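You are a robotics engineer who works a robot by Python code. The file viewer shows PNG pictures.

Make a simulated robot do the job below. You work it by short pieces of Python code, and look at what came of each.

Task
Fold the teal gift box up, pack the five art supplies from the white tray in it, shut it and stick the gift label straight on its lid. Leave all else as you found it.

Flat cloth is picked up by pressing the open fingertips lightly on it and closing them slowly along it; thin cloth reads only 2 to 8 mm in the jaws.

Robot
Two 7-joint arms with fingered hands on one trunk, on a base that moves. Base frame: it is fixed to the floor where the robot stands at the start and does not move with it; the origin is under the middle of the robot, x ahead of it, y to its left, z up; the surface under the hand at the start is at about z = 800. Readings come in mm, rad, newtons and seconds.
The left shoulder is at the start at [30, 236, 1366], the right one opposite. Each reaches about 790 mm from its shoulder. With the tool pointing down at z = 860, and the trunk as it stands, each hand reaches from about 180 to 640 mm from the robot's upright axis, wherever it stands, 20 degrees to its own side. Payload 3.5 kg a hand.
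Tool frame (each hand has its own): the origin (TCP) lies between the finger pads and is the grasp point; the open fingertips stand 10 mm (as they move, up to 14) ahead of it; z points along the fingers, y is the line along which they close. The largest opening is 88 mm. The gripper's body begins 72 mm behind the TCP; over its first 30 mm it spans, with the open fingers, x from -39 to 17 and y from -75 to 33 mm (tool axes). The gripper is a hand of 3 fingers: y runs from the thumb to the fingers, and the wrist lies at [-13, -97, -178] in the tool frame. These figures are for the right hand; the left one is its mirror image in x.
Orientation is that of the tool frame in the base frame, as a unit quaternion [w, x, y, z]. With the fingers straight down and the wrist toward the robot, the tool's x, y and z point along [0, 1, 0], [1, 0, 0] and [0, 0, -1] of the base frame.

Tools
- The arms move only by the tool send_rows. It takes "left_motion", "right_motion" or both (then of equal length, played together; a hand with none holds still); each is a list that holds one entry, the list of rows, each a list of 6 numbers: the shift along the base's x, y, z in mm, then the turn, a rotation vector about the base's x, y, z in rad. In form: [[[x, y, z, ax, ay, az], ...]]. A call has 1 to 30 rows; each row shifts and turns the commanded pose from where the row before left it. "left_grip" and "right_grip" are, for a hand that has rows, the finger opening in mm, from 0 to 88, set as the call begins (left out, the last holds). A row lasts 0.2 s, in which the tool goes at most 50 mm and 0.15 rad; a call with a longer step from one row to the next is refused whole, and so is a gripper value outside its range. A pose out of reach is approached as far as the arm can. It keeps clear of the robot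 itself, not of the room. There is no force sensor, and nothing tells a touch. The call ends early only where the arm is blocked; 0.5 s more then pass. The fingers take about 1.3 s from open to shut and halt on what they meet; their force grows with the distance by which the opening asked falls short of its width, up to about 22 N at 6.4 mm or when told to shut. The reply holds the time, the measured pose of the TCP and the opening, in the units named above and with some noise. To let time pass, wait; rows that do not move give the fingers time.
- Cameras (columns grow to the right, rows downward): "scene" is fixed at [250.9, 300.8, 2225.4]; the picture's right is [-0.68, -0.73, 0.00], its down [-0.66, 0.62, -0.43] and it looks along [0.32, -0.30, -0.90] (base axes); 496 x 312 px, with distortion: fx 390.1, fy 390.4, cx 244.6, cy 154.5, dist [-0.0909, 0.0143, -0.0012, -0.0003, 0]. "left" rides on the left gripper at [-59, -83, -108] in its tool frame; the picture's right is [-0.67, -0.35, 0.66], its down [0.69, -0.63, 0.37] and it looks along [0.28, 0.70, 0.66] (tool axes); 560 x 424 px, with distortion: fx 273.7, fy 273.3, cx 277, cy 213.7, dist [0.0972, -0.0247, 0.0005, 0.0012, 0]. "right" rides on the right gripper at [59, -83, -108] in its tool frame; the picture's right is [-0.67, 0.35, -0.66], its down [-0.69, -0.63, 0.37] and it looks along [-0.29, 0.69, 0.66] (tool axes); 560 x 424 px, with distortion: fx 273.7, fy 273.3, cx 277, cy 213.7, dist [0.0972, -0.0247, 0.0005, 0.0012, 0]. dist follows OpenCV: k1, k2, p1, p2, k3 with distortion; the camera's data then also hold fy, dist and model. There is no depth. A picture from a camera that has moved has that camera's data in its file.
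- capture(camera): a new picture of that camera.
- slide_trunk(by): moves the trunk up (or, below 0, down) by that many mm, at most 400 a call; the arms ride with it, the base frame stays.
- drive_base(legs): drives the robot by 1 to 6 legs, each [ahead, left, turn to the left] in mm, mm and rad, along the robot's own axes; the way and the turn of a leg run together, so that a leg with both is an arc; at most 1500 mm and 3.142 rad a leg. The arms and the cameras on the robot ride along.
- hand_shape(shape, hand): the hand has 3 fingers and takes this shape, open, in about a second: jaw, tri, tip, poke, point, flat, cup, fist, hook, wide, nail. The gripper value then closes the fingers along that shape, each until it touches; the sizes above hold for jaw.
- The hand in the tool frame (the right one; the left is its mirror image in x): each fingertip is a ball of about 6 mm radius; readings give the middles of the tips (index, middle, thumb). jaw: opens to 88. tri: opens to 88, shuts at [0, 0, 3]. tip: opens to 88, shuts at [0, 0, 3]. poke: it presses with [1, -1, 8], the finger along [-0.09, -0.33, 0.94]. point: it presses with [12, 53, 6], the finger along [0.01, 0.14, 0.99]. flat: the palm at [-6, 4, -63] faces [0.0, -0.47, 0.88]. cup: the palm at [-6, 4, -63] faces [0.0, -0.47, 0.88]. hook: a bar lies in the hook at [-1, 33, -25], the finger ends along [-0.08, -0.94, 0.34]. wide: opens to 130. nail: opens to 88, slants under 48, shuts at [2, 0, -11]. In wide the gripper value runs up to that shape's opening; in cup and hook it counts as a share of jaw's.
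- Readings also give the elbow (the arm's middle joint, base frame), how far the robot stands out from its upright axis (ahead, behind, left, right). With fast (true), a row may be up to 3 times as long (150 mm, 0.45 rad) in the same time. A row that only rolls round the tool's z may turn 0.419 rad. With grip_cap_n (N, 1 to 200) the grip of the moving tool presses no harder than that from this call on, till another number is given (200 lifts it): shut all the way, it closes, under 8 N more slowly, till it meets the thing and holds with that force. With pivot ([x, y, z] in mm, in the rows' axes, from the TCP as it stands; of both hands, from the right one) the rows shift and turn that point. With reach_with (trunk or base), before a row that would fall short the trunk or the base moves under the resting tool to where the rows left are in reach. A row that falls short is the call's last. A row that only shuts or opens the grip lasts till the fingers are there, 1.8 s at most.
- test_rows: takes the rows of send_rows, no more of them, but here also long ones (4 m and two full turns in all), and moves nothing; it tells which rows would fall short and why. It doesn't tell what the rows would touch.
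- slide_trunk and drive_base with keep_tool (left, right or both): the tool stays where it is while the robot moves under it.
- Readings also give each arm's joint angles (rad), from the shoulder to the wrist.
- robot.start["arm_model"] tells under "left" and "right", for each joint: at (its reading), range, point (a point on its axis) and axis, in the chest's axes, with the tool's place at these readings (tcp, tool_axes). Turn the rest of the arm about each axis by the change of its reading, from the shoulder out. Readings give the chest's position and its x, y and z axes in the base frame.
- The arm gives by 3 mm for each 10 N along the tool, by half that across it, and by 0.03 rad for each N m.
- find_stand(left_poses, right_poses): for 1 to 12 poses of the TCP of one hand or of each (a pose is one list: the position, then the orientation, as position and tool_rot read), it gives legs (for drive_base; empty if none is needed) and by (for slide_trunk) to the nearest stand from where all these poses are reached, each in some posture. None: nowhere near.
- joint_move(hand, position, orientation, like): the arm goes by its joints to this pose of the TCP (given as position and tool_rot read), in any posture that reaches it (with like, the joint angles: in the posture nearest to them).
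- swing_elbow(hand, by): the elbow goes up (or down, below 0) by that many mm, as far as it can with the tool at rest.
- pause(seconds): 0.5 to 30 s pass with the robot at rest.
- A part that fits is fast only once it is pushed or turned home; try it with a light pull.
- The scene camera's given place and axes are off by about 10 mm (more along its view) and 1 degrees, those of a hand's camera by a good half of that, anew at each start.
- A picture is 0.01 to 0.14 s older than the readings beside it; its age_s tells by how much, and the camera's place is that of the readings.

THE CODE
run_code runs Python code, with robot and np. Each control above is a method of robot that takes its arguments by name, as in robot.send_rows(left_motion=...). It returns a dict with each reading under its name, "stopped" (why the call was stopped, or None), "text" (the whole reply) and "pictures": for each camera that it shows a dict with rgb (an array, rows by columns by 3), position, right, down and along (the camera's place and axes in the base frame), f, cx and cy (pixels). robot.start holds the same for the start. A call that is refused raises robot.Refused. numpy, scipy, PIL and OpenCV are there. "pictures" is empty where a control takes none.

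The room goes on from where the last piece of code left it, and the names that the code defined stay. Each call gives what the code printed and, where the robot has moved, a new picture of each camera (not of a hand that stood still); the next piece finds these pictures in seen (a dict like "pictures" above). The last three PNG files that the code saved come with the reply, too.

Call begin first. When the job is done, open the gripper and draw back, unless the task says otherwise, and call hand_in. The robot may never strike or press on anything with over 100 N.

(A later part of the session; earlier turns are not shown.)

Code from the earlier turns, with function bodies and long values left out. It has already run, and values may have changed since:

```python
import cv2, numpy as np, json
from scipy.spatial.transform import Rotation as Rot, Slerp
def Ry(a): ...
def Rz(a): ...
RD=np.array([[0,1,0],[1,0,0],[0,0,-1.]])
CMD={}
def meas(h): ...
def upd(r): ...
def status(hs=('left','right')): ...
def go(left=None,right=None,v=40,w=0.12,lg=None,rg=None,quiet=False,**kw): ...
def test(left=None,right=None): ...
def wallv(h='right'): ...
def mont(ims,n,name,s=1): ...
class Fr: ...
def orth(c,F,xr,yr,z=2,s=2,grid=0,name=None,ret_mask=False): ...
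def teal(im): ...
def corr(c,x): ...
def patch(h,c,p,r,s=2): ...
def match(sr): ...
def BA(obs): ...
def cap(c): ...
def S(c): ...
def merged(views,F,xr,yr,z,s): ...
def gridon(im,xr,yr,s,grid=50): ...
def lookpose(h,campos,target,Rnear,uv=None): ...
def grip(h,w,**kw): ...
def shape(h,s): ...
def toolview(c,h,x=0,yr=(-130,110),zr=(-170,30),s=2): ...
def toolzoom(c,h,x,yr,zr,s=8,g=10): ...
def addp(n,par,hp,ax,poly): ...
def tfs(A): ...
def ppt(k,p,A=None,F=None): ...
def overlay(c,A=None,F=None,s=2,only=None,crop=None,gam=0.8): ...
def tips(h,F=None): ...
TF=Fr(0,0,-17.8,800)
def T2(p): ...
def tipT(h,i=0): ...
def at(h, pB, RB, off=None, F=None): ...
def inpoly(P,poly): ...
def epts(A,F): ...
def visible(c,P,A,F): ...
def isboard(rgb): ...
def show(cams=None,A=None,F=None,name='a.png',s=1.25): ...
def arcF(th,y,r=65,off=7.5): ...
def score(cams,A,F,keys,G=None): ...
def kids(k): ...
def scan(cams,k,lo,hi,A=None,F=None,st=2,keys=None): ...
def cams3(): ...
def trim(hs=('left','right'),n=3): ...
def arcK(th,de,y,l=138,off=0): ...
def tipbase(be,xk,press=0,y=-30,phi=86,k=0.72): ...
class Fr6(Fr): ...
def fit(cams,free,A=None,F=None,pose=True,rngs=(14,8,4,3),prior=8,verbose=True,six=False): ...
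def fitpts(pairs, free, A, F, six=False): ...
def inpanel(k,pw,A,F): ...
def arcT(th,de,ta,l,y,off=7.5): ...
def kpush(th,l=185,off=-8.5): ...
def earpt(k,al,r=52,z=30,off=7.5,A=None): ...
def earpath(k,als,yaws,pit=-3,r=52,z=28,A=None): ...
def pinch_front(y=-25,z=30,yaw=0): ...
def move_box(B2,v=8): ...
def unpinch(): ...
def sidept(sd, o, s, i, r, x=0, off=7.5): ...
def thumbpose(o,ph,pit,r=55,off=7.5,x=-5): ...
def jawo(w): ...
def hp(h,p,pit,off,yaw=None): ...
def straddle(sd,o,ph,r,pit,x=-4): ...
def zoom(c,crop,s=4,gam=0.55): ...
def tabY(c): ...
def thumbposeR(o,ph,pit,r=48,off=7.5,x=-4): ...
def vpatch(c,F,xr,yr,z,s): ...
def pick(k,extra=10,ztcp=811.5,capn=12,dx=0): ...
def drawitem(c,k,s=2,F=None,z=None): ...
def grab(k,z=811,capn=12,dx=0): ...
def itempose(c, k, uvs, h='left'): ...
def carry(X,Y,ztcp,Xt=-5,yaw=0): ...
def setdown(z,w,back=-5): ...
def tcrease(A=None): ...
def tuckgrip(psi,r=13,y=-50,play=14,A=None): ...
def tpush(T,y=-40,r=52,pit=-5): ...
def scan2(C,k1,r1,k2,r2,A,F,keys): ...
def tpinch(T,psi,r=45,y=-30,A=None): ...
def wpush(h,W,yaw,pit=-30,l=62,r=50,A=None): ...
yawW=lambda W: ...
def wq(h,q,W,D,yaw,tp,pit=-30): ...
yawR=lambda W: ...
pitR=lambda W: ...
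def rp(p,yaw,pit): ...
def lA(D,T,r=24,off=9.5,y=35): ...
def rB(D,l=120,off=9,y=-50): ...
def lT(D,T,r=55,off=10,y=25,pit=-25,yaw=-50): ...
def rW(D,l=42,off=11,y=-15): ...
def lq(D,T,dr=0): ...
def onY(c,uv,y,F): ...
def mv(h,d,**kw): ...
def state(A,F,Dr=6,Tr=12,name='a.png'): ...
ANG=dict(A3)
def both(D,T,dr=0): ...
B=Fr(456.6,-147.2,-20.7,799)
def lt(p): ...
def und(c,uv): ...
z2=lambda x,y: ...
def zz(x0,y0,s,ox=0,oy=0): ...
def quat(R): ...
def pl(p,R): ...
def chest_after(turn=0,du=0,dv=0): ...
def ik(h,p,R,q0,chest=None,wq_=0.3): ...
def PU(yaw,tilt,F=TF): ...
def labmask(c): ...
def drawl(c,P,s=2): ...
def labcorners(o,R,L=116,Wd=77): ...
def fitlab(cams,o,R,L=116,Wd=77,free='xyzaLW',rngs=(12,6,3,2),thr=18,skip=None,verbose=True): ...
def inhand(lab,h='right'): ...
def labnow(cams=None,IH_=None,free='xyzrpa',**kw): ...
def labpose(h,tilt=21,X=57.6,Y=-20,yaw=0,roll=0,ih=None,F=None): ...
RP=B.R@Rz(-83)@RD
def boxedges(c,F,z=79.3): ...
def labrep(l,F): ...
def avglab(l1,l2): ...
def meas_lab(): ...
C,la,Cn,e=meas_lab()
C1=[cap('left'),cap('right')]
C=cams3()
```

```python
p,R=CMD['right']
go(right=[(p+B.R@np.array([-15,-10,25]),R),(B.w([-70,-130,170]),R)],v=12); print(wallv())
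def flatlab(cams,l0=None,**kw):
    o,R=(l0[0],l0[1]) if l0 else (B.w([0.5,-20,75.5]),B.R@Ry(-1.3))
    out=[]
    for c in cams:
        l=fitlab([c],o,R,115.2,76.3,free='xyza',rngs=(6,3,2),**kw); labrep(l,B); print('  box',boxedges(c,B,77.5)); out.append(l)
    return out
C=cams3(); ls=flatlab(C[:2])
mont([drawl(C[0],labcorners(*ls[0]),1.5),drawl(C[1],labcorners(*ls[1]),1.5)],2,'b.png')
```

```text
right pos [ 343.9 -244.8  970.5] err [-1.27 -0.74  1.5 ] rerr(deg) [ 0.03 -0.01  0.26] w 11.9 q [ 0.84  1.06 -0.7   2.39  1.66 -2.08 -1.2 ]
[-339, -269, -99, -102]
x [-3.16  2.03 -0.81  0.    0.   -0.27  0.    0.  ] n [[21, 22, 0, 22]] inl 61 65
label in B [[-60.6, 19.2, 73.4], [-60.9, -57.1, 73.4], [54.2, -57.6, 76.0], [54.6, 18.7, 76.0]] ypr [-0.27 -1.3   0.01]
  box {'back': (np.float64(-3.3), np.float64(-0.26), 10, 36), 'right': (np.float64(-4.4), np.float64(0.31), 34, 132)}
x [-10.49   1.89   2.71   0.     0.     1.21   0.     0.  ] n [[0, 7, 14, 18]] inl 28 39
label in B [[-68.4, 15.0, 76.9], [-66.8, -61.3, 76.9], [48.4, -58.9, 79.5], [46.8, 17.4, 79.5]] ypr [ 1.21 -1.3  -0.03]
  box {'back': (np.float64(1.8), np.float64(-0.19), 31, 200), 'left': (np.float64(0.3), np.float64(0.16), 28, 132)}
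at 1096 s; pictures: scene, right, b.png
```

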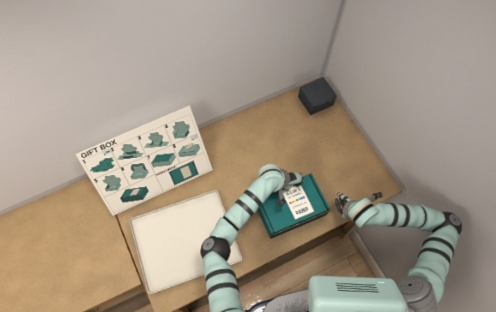

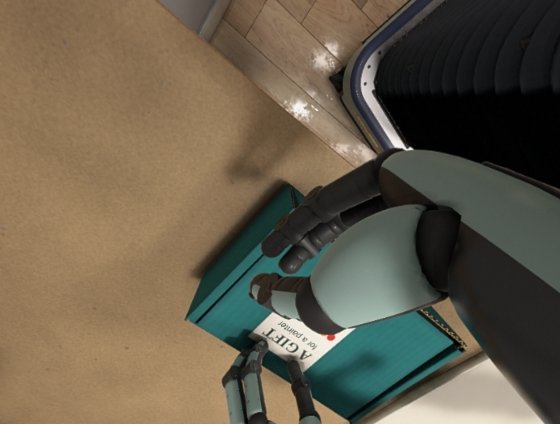

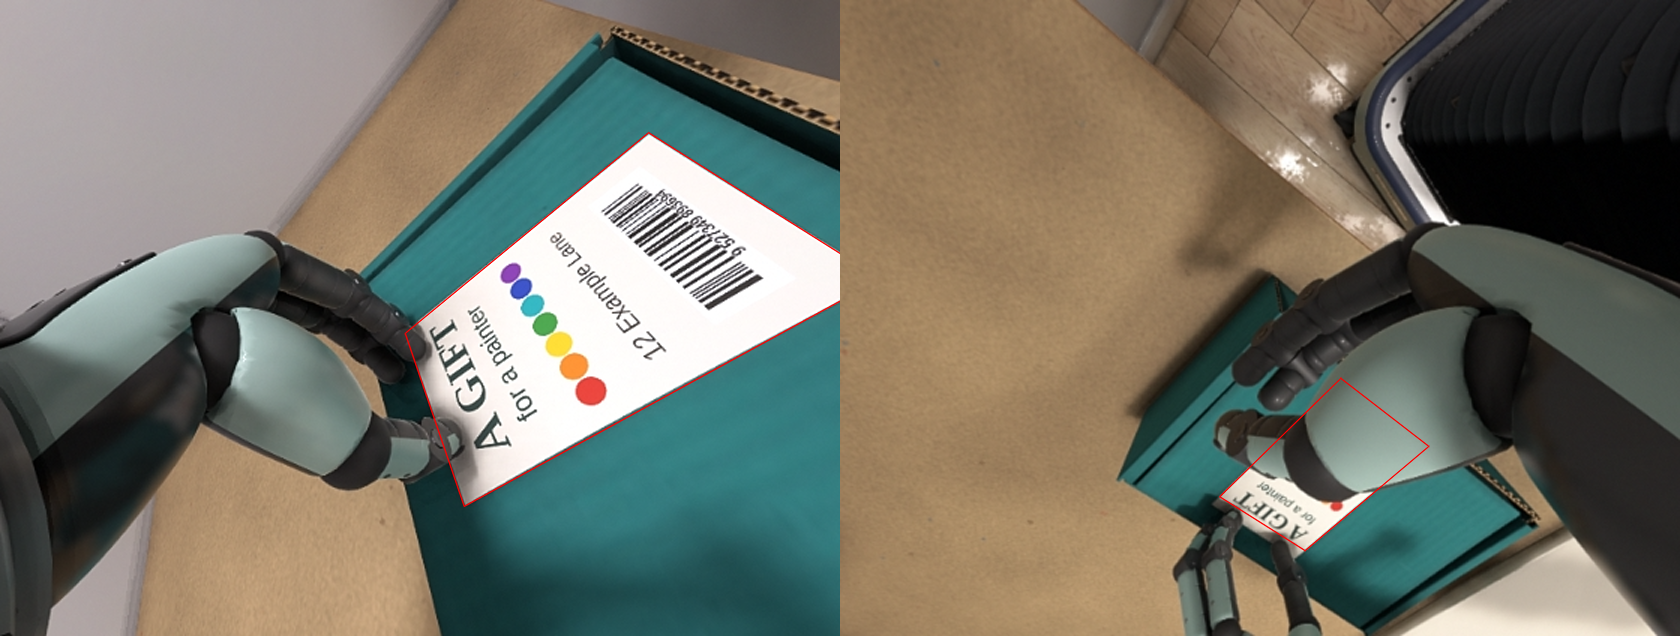

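```python
def press(X,Y,z0=90,lag=4.5,hold=1.0):
    go(left=(B.w([X,Y,98]),RP),v=12,quiet=True); z=z0
    go(left=(B.w([X,Y,z]),RP),v=3,quiet=True)
    for i in range(9):
        z-=1.7; go(left=(B.w([X,Y,z]),RP),v=1.7,quiet=True); e=meas('left')[0]-CMD['left'][0]
        if e[2]>lag: break
    r=upd(robot.pause(seconds=hold)); print('press',X,Y,'cmd z',round(z,1),'lag',np.round(meas('left')[0]-CMD['left'][0],1),np.round(tips('left',B)[[0,2]],1).tolist())
    go(left=(B.w([X,Y,98]),RP),v=4,quiet=True)
go(left=(B.w([52,-18.5,98]),RP),v=3,quiet=True)
print(test(left=[(B.w([0,-19,85]),RP),(B.w([-45,-19,80]),RP)])['text'][:60])
press(0,-19)
C=cams3(); ls=flatlab(C[:1])
```

```text
every row is in reach
left fingertips at the last pose, as n
press 0 -19 cmd z 81.5 lag [-0.4 -2.4  4.9] [[-1.9, -42.3, 83.6], [-2.0, 0.0, 82.7]]
x [-1.88  1.78 -1.45  0.    0.   -0.01  0.    0.  ] n [[24, 13, 3, 11]] inl 51 51
label in B [[-59.5, 19.2, 72.7], [-59.5, -57.1, 72.7], [55.7, -57.2, 75.4], [55.7, 19.1, 75.4]] ypr [-0.01 -1.3   0.  ]
  box {'back': (np.float64(-2.9), np.float64(-0.44), 12, 44), 'right': (np.float64(-4.6), np.float64(-0.06), 22, 84)}
at 1105 s; pictures: scene, left
```

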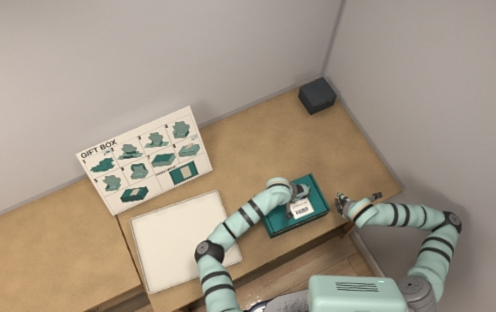

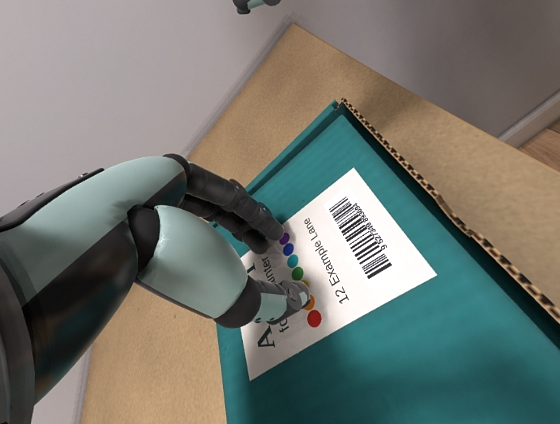

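```python
grip('left',44)
for X,z0 in ((-44,86),(-20,87),(20,89),(40,90)): press(X,-17.5,z0,lag=4.2,hold=0.7)
grip('left',6)
for X,z0 in ((32,89),(-1,88),(-36,86)): press(X,-17.5,z0,lag=4.2,hold=0.7)
go(left=[(B.w([-20,10,135]),RP),(B.w([55,90,160]),RP)],v=15)
C=cams3(); ls=flatlab(C[:1])
mont([drawl(C[0],labcorners(*ls[0]),2)],1,'b.png')
```

```text
left w 42.3 [[-4.9, 27.0, 2.9], [10.1, 27.0, 4.3], [-0.2, -28.0, 1.4]]
press -44 -17.5 cmd z 80.9 lag [-1.8 -1.   5.6] [[-47.1, -48.3, 83.7], [-48.6, 9.0, 83.2]]
press -20 -17.5 cmd z 81.9 lag [-0.6 -2.9  3.9] [[-21.4, -49.7, 83.0], [-23.5, 8.8, 83.5]]
press 20 -17.5 cmd z 82.2 lag [-1.9 -2.6  5.2] [[17.2, -49.8, 84.6], [15.7, 7.3, 86.1]]
press 40 -17.5 cmd z 83.2 lag [-0.6 -1.5  4.8] [[38.2, -47.6, 84.2], [36.9, 8.9, 84.9]]
left w 8.1 [[-5.6, 5.9, 1.7], [9.0, 7.0, 1.4], [-0.4, -4.2, -0.1]]
press 32 -17.5 cmd z 82.2 lag [-1.4 -1.   6. ] [[27.2, -28.7, 85.3], [29.5, -8.9, 84.9]]
press -1 -17.5 cmd z 79.5 lag [-0.6 -2.3  6.7] [[-5.1, -25.2, 84.3], [-1.4, -15.0, 84.8]]
press -36 -17.5 cmd z 80.9 lag [-1.3 -2.1  5.4] [[-40.4, -29.4, 82.9], [-37.3, -10.8, 83.3]]
left pos [539.9 -84.2 957.4] err [ 0.04 -1.75 -1.6 ] rerr(deg) [-0.11  0.01  0.03] w 5.7 q [ 1.16  0.65 -0.81  1.56  1.8  -1.42  0.08]
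x [-1.89  2.67 -1.54  0.    0.   -0.11  0.    0.  ] n [[24, 24, 24, 24]] inl 96 96
label in B [[-59.7, 20.1, 72.7], [-59.9, -56.2, 72.7], [55.3, -56.4, 75.3], [55.4, 19.9, 75.3]] ypr [-0.11 -1.3   0.  ]
  box {'back': (np.float64(-1.4), np.float64(-0.13), 50, 200), 'right': (np.float64(-5.5), np.float64(0.25), 34, 132)}
at 1152 s; pictures: scene, left, b.png
```

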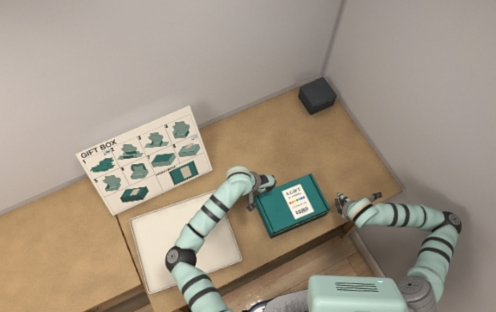

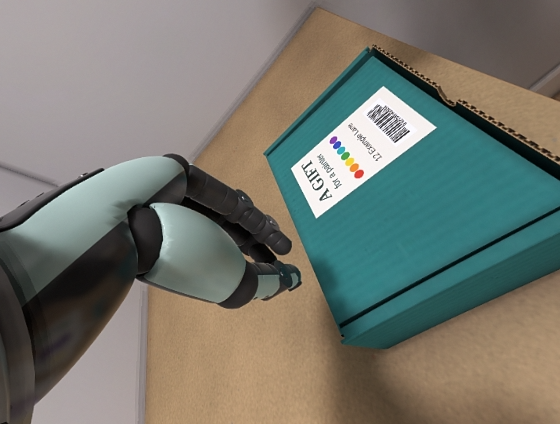

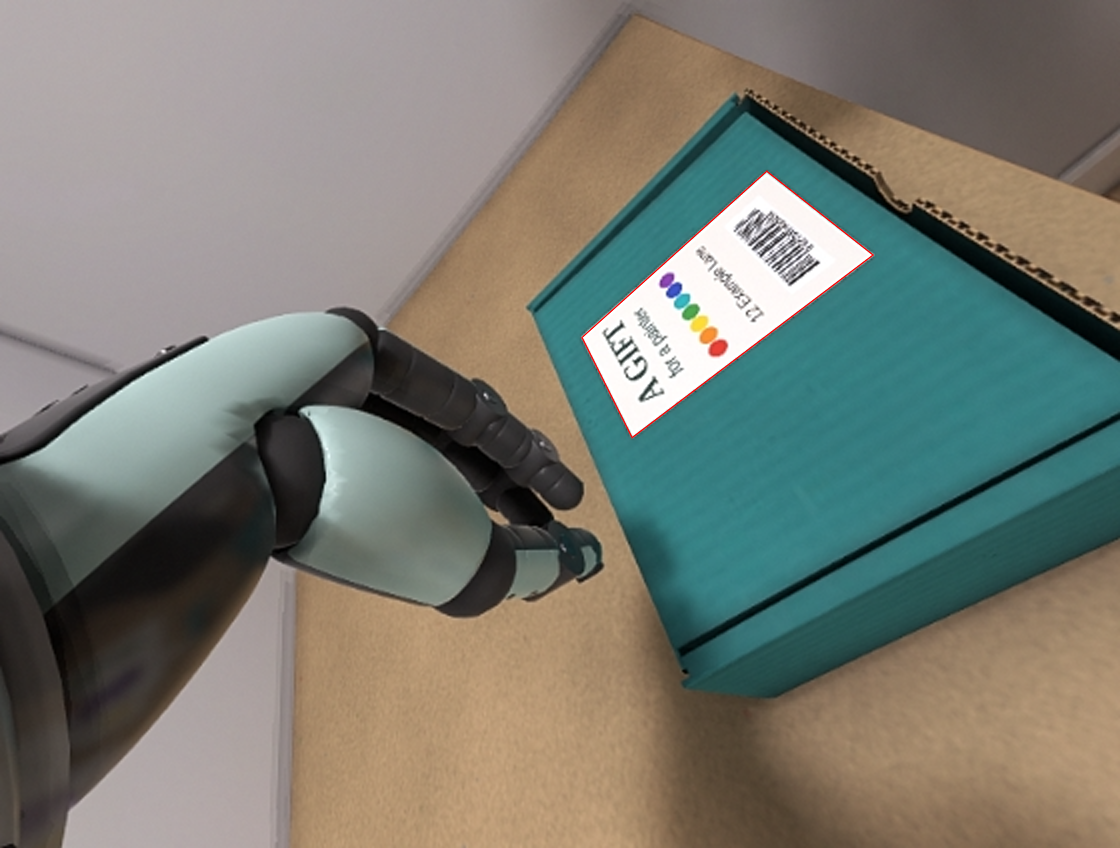

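```python
def rel():
    c=cap('left'); l=fitlab([c],ls[0][0],ls[0][1],115.2,76.3,free='xyza',rngs=(10,6,3,2),verbose=False); e=Rot.from_matrix(B.R.T@l[1]).as_euler('ZYX',degrees=True)
    print('label',np.round(B.l(l[0]),1),round(e[0],2),'box',boxedges(c,B,77.5)); return c
VP=(B.w([55,90,160]),RP)
c0=rel()
go(left=[(B.w([-30,-17.5,125]),RP),(B.w([-30,-17.5,92]),RP)],v=15,quiet=True)
go(left=(B.w([-30,-17.5,84.5]),RP),v=1.5); 
go(left=(B.w([-30,-10.5,84.5]),RP),v=1); print(tips('left',B))
go(left=(B.w([-30,-10.5,98]),RP),v=4,quiet=True)
go(left=[(B.w([-20,10,135]),RP),VP],v=15,quiet=True)
c1=rel()
mont([zoom(c0,(240,30,560,360),2.4,1),zoom(c1,(240,30,560,360),2.4,1)],2,'b.png')
```

```text
label [ -2.2 -18.2  74. ] -0.11 box {'back': (np.float64(-1.4), np.float64(-0.14), 50, 200), 'right': (np.float64(-5.6), np.float64(0.28), 34, 132)}
left pos [ 420.8 -154.6  885.4] err [-1.55 -1.63  1.9 ] rerr(deg) [-0.11  0.01  0.15] w 5.7 q [ 1.12  0.38 -0.98  1.58  1.43 -1.29  0.32]
left pos [ 422.7 -150.2  884.7] err [-2.13 -3.78  1.2 ] rerr(deg) [-0.48 -0.17 -0.08] w 6.8 q [ 1.11  0.39 -0.98  1.6   1.43 -1.29  0.31]
[[-34.51 -24.35  82.34]
 [-18.96 -23.87  83.23]
 [-31.88  -6.29  83.93]]
label [ -1.6 -19.9  74.3] -0.12 box {'back': (np.float64(-0.6), np.float64(-0.17), 50, 200), 'right': (np.float64(-3.4), np.float64(-0.06), 34, 132)}
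at 1162 s; pictures: scene, b.png
```

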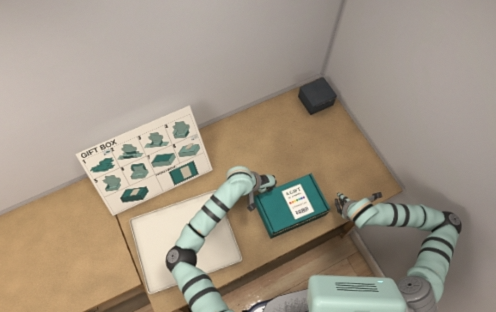

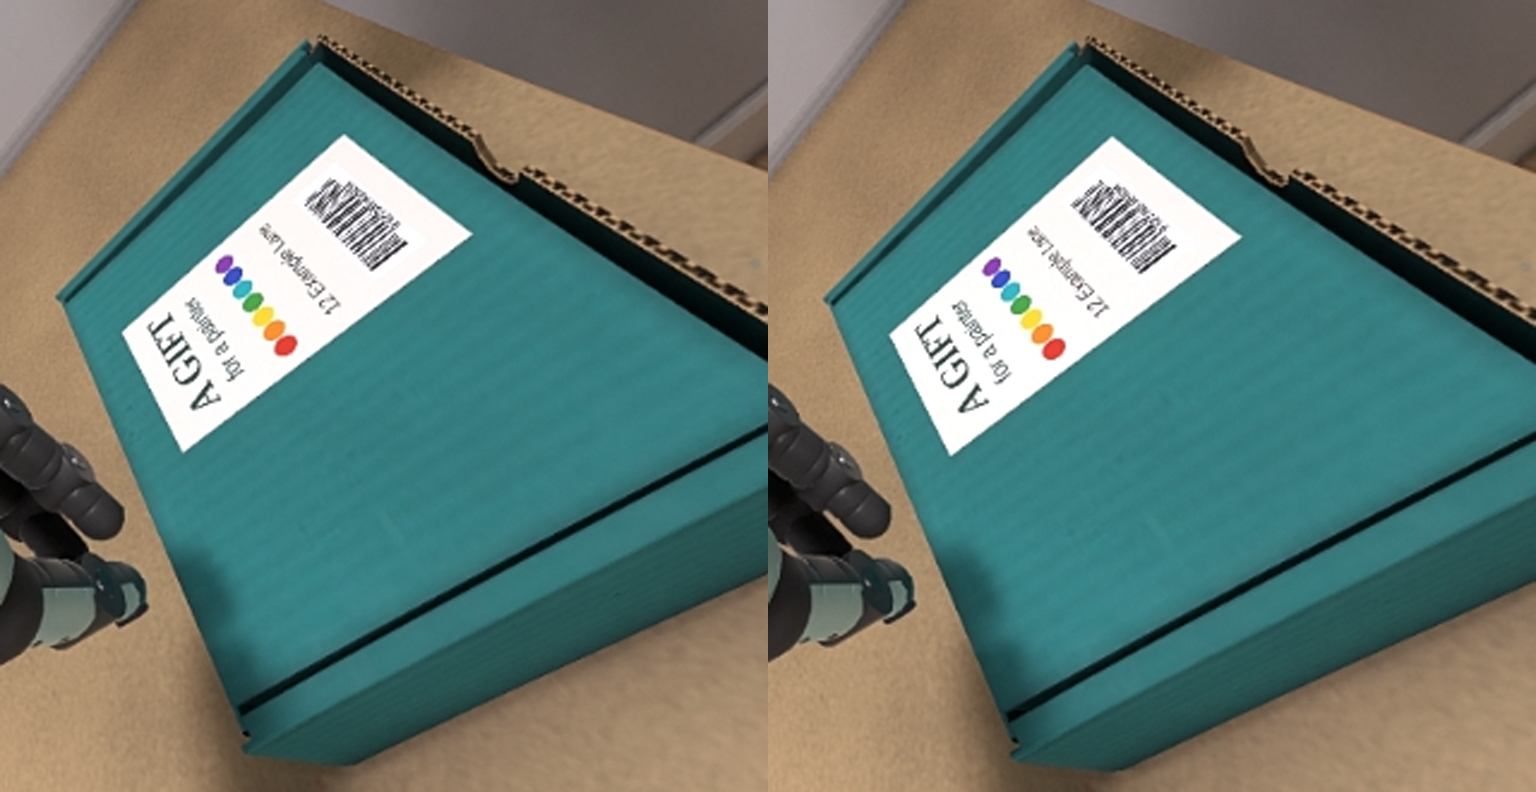

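```python
tg=(B.w([-20,190,120]),B.R@Rz(-75)@Ry(-15)@RD)
t=test(left=[(B.w([20,170,160]),RP),tg])['text']; print(t[:100])
if 'every row' in t: go(left=[(B.w([20,170,160]),RP),tg],v=20)
C=cams3(); A=dict(ANG); A.update(F=87,K=89.5,D=92.3,T=86)
A3,B3=fit(C,['F','D'],A,B); show(C,A3,B3)
mont([zoom(C[0],(230,40,520,330),4,0.7)],1,'b.png')
```

```text
every row is in reach
left fingertips at the last pose, as now bent (base frame): [[498.0, 26.0, 917
left pos [504.5  37.2 917.6] err [-0.55 -0.4  -1.4 ] rerr(deg) [ 0.04 -0.05  0.04] w 4.8 q [ 0.58  0.95 -0.54  2.08  1.6  -1.07  0.01]
pose [ 457.57 -147.52  799.  ] [-20.8   0.    0. ] F=88.3(96/116) D=91.5(52/67) inl 515 712
at 1164 s; pictures: scene, left, a.png, b.png
```

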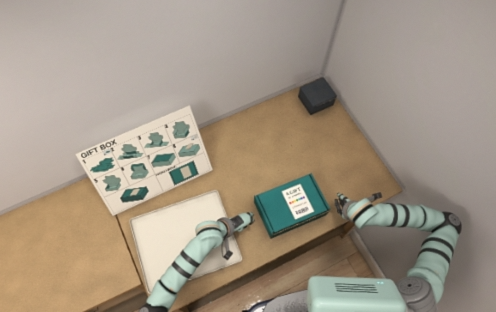

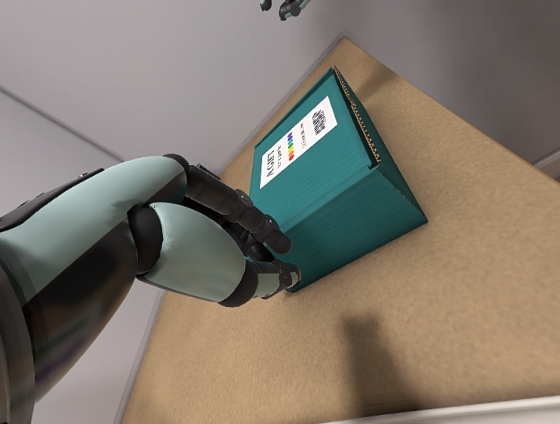

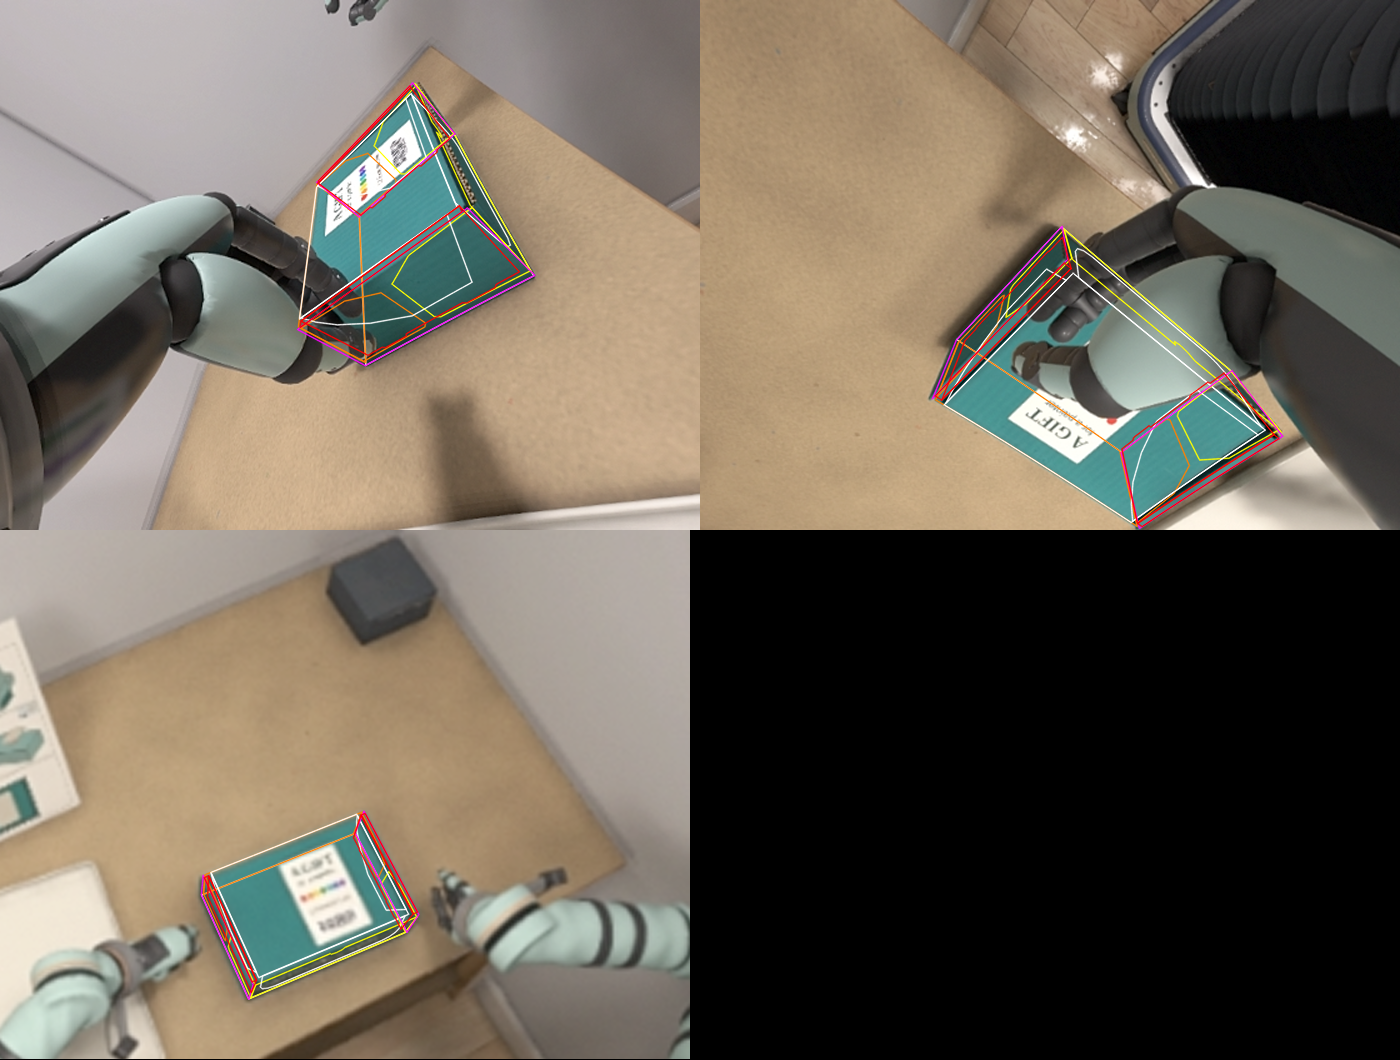

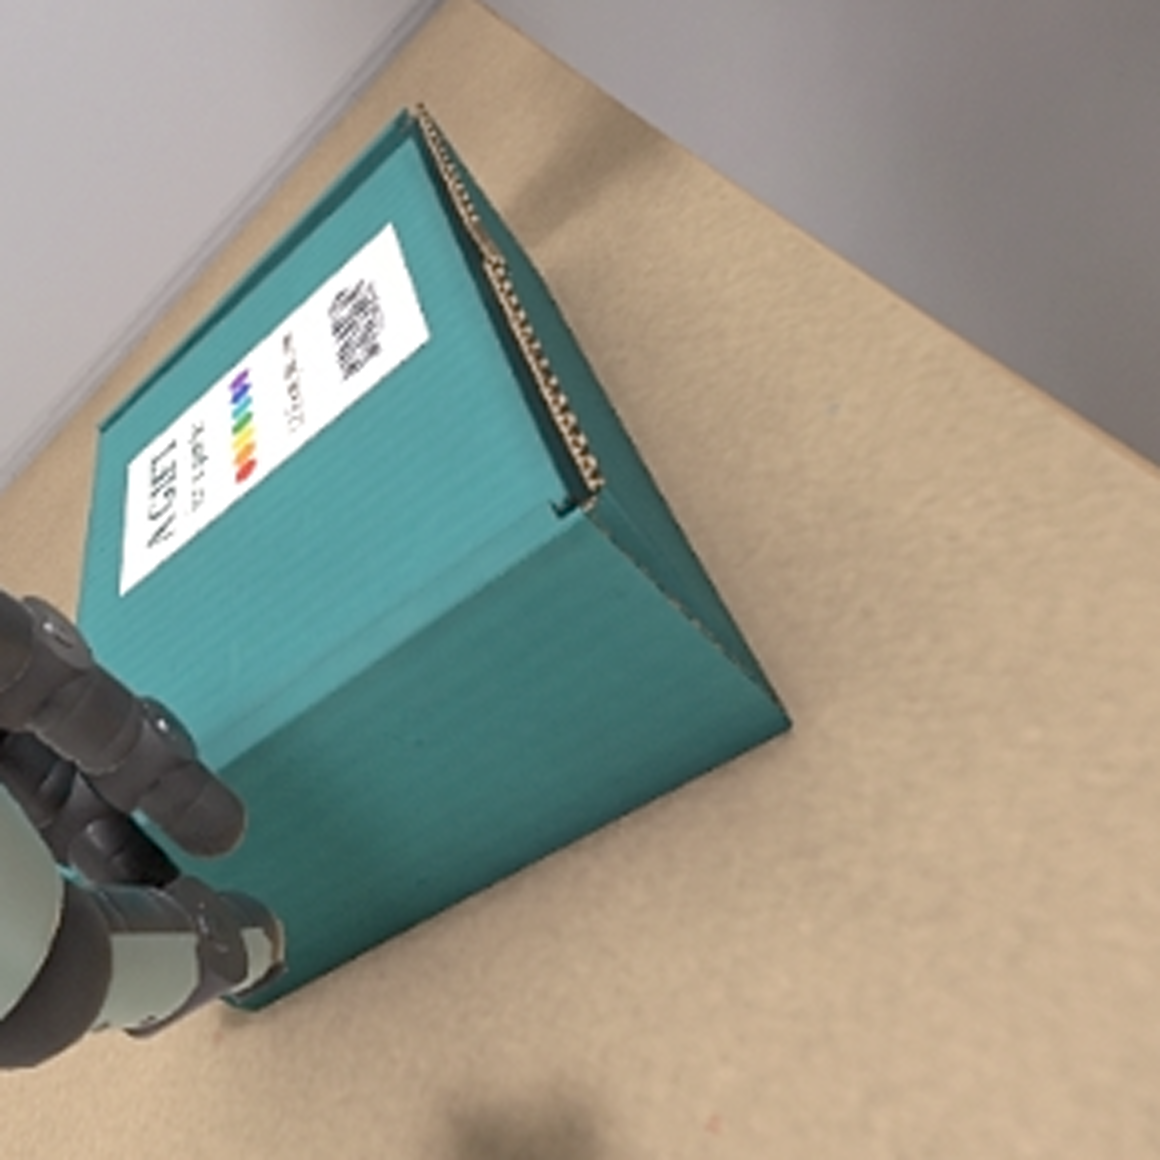

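```python
tl=(TF.w([520,270,270]),TF.R@Rz(-45)@Ry(-15)@RD)
p,R=CMD['right']; tr=(TF.w([500,-175,290]),R)
print(test(left=tl)['text'][:80]); print(test(right=tr)['text'][:80])
go(left=tl,v=20)
go(right=((p+tr[0])/2,R),v=12); print(wallv())
if min(wallv())>-365: go(right=tr,v=12); print(wallv())
grip('left',88); grip('right',88)
upd(robot.pause(seconds=20))
C=cams3()
s0=robot.start['pictures']['scene']['rgb']
mont([cv2.resize(s0,None,fx=1.8,fy=1.8,interpolation=cv2.INTER_CUBIC),cv2.resize(C[2]['rgb'],None,fx=1.8,fy=1.8,interpolation=cv2.INTER_CUBIC),cv2.resize(C[0]['rgb'],None,fx=1.5,fy=1.5),cv2.resize(C[1]['rgb'],None,fx=1.5,fy=1.5)],2,'b.png')
```

```text
every row is in reach
left fingertips at the last pose, as now bent (base frame)
every row is in reach
right fingertips at the last pose, as now bent (base frame
left pos [ 576.7   96.7 1068.2] err [-0.95 -1.41 -1.8 ] rerr(deg) [-0.25  0.02 -0.04] w 4.8 q [ 0.73  1.3  -0.31  2.25  1.55 -1.26  0.83]
right pos [ 384.3 -281.4 1030.1] err [0.43 0.37 0.6 ] rerr(deg) [-0.12  0.17 -0.06] w 11.9 q [ 1.02  1.09 -0.64  2.2   1.84 -2.08 -1.33]
[-338, -278, -121, -124]
right pos [ 421.5 -320.2 1090.7] err [-1.07 -0.73  0.7 ] rerr(deg) [0.06 0.24 0.14] w 11.9 q [ 1.19  1.07 -0.61  1.96  1.98 -2.15 -1.45]
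[-327, -281, -144, -148]
left w 86.7 [[-4.9, 48.5, 3.6], [10.1, 49.9, 2.8], [0.2, -50.2, 0.8]]
right w 83.0 [[4.7, 49.8, 2.2], [-9.0, 50.0, 3.4], [-0.2, -49.7, 1.0]]
at 1197 s; pictures: scene, right, left, b.png
```

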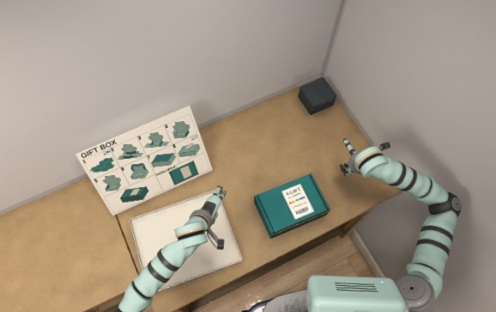

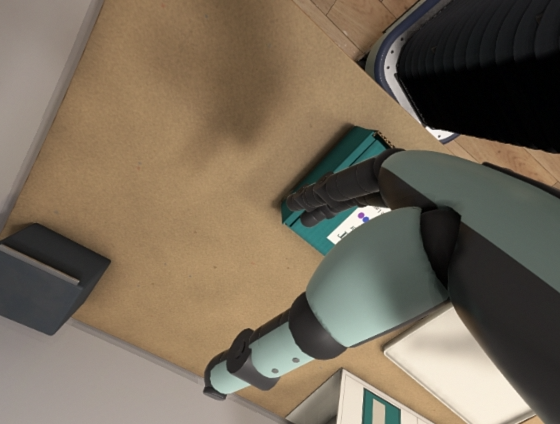

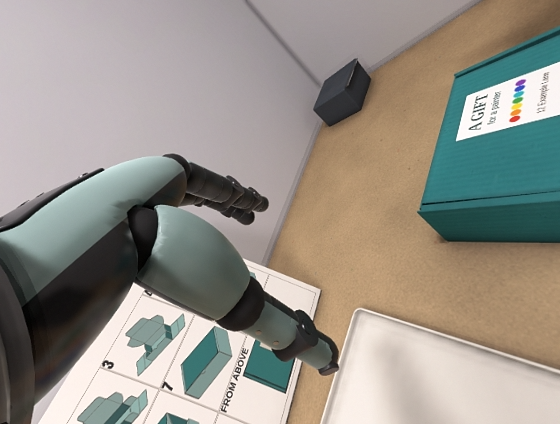

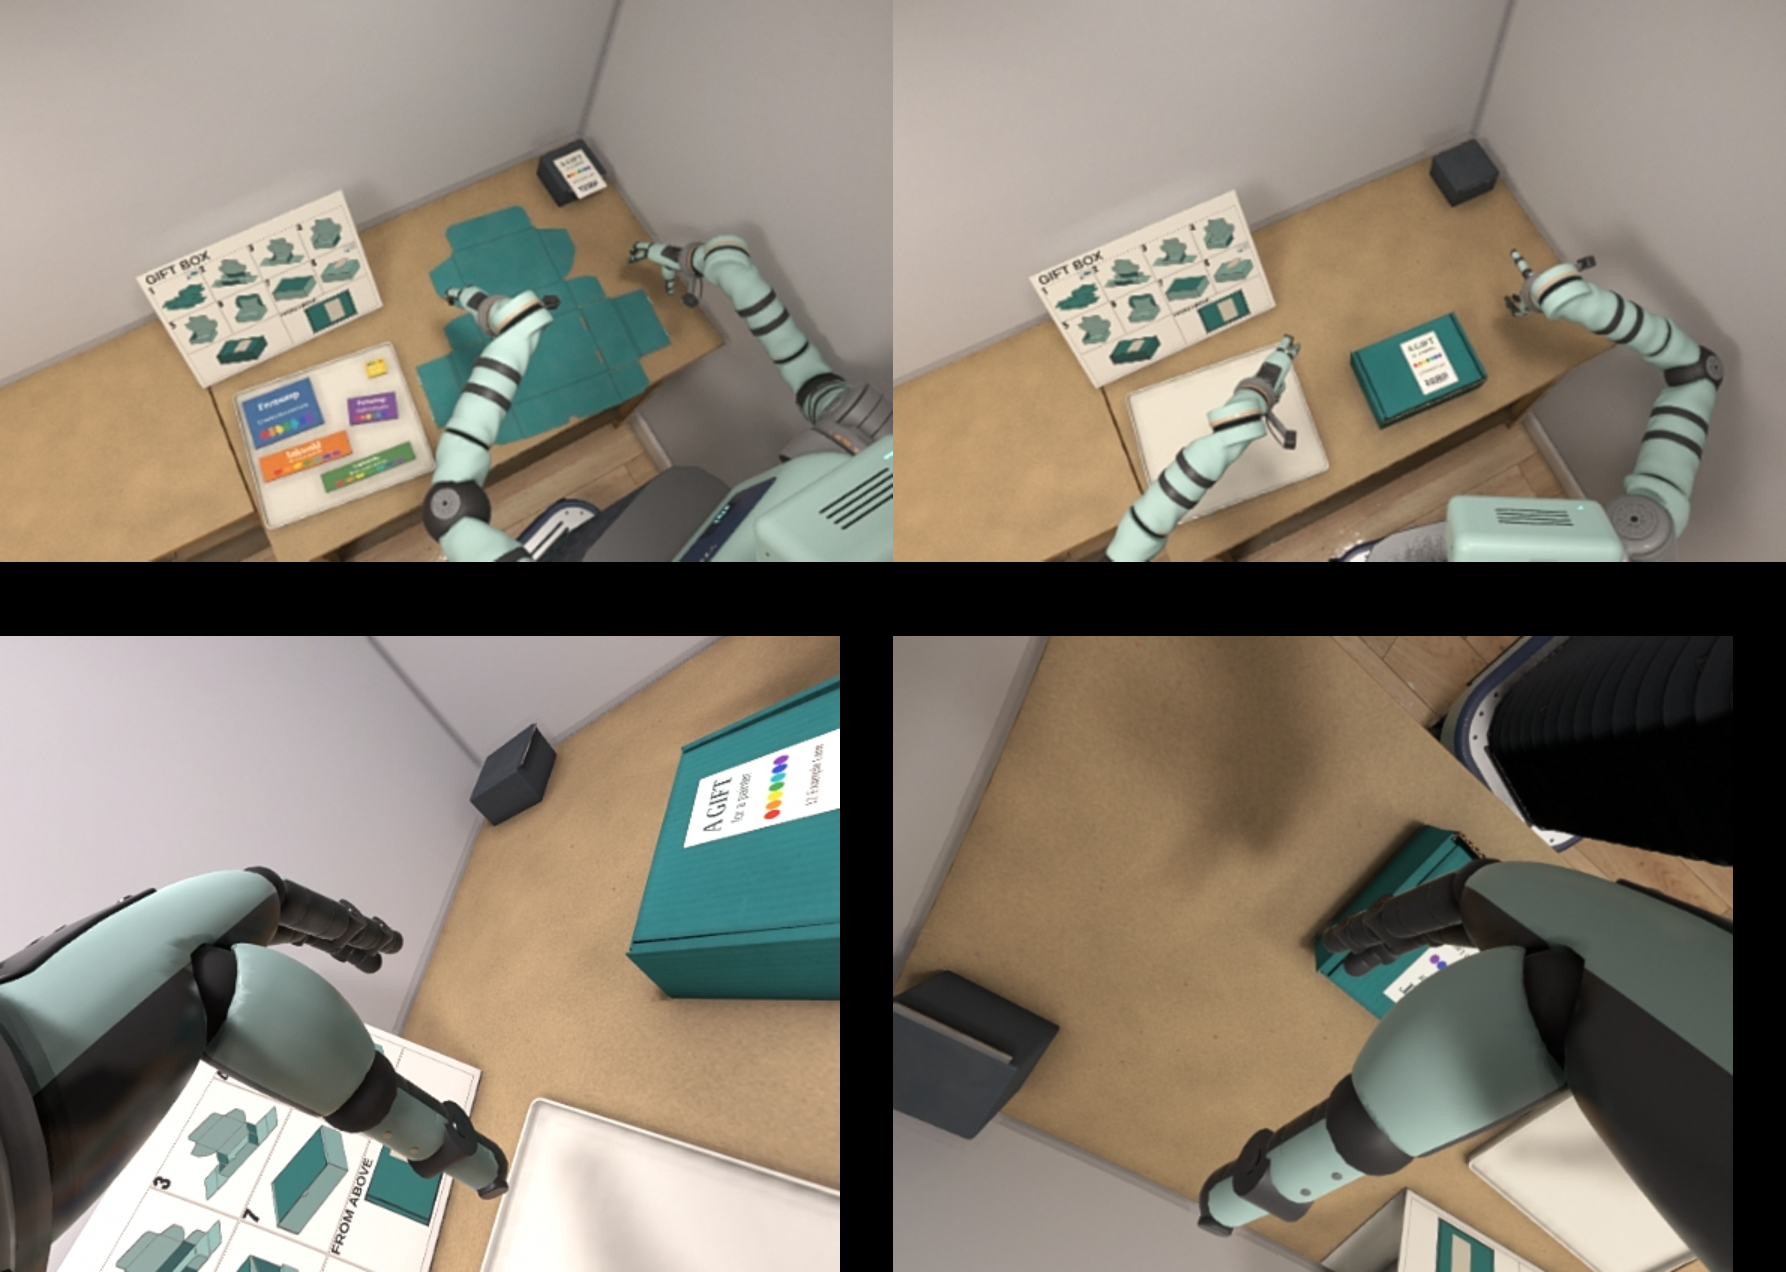

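Request:
hand_in()

```text
Handed in.
```

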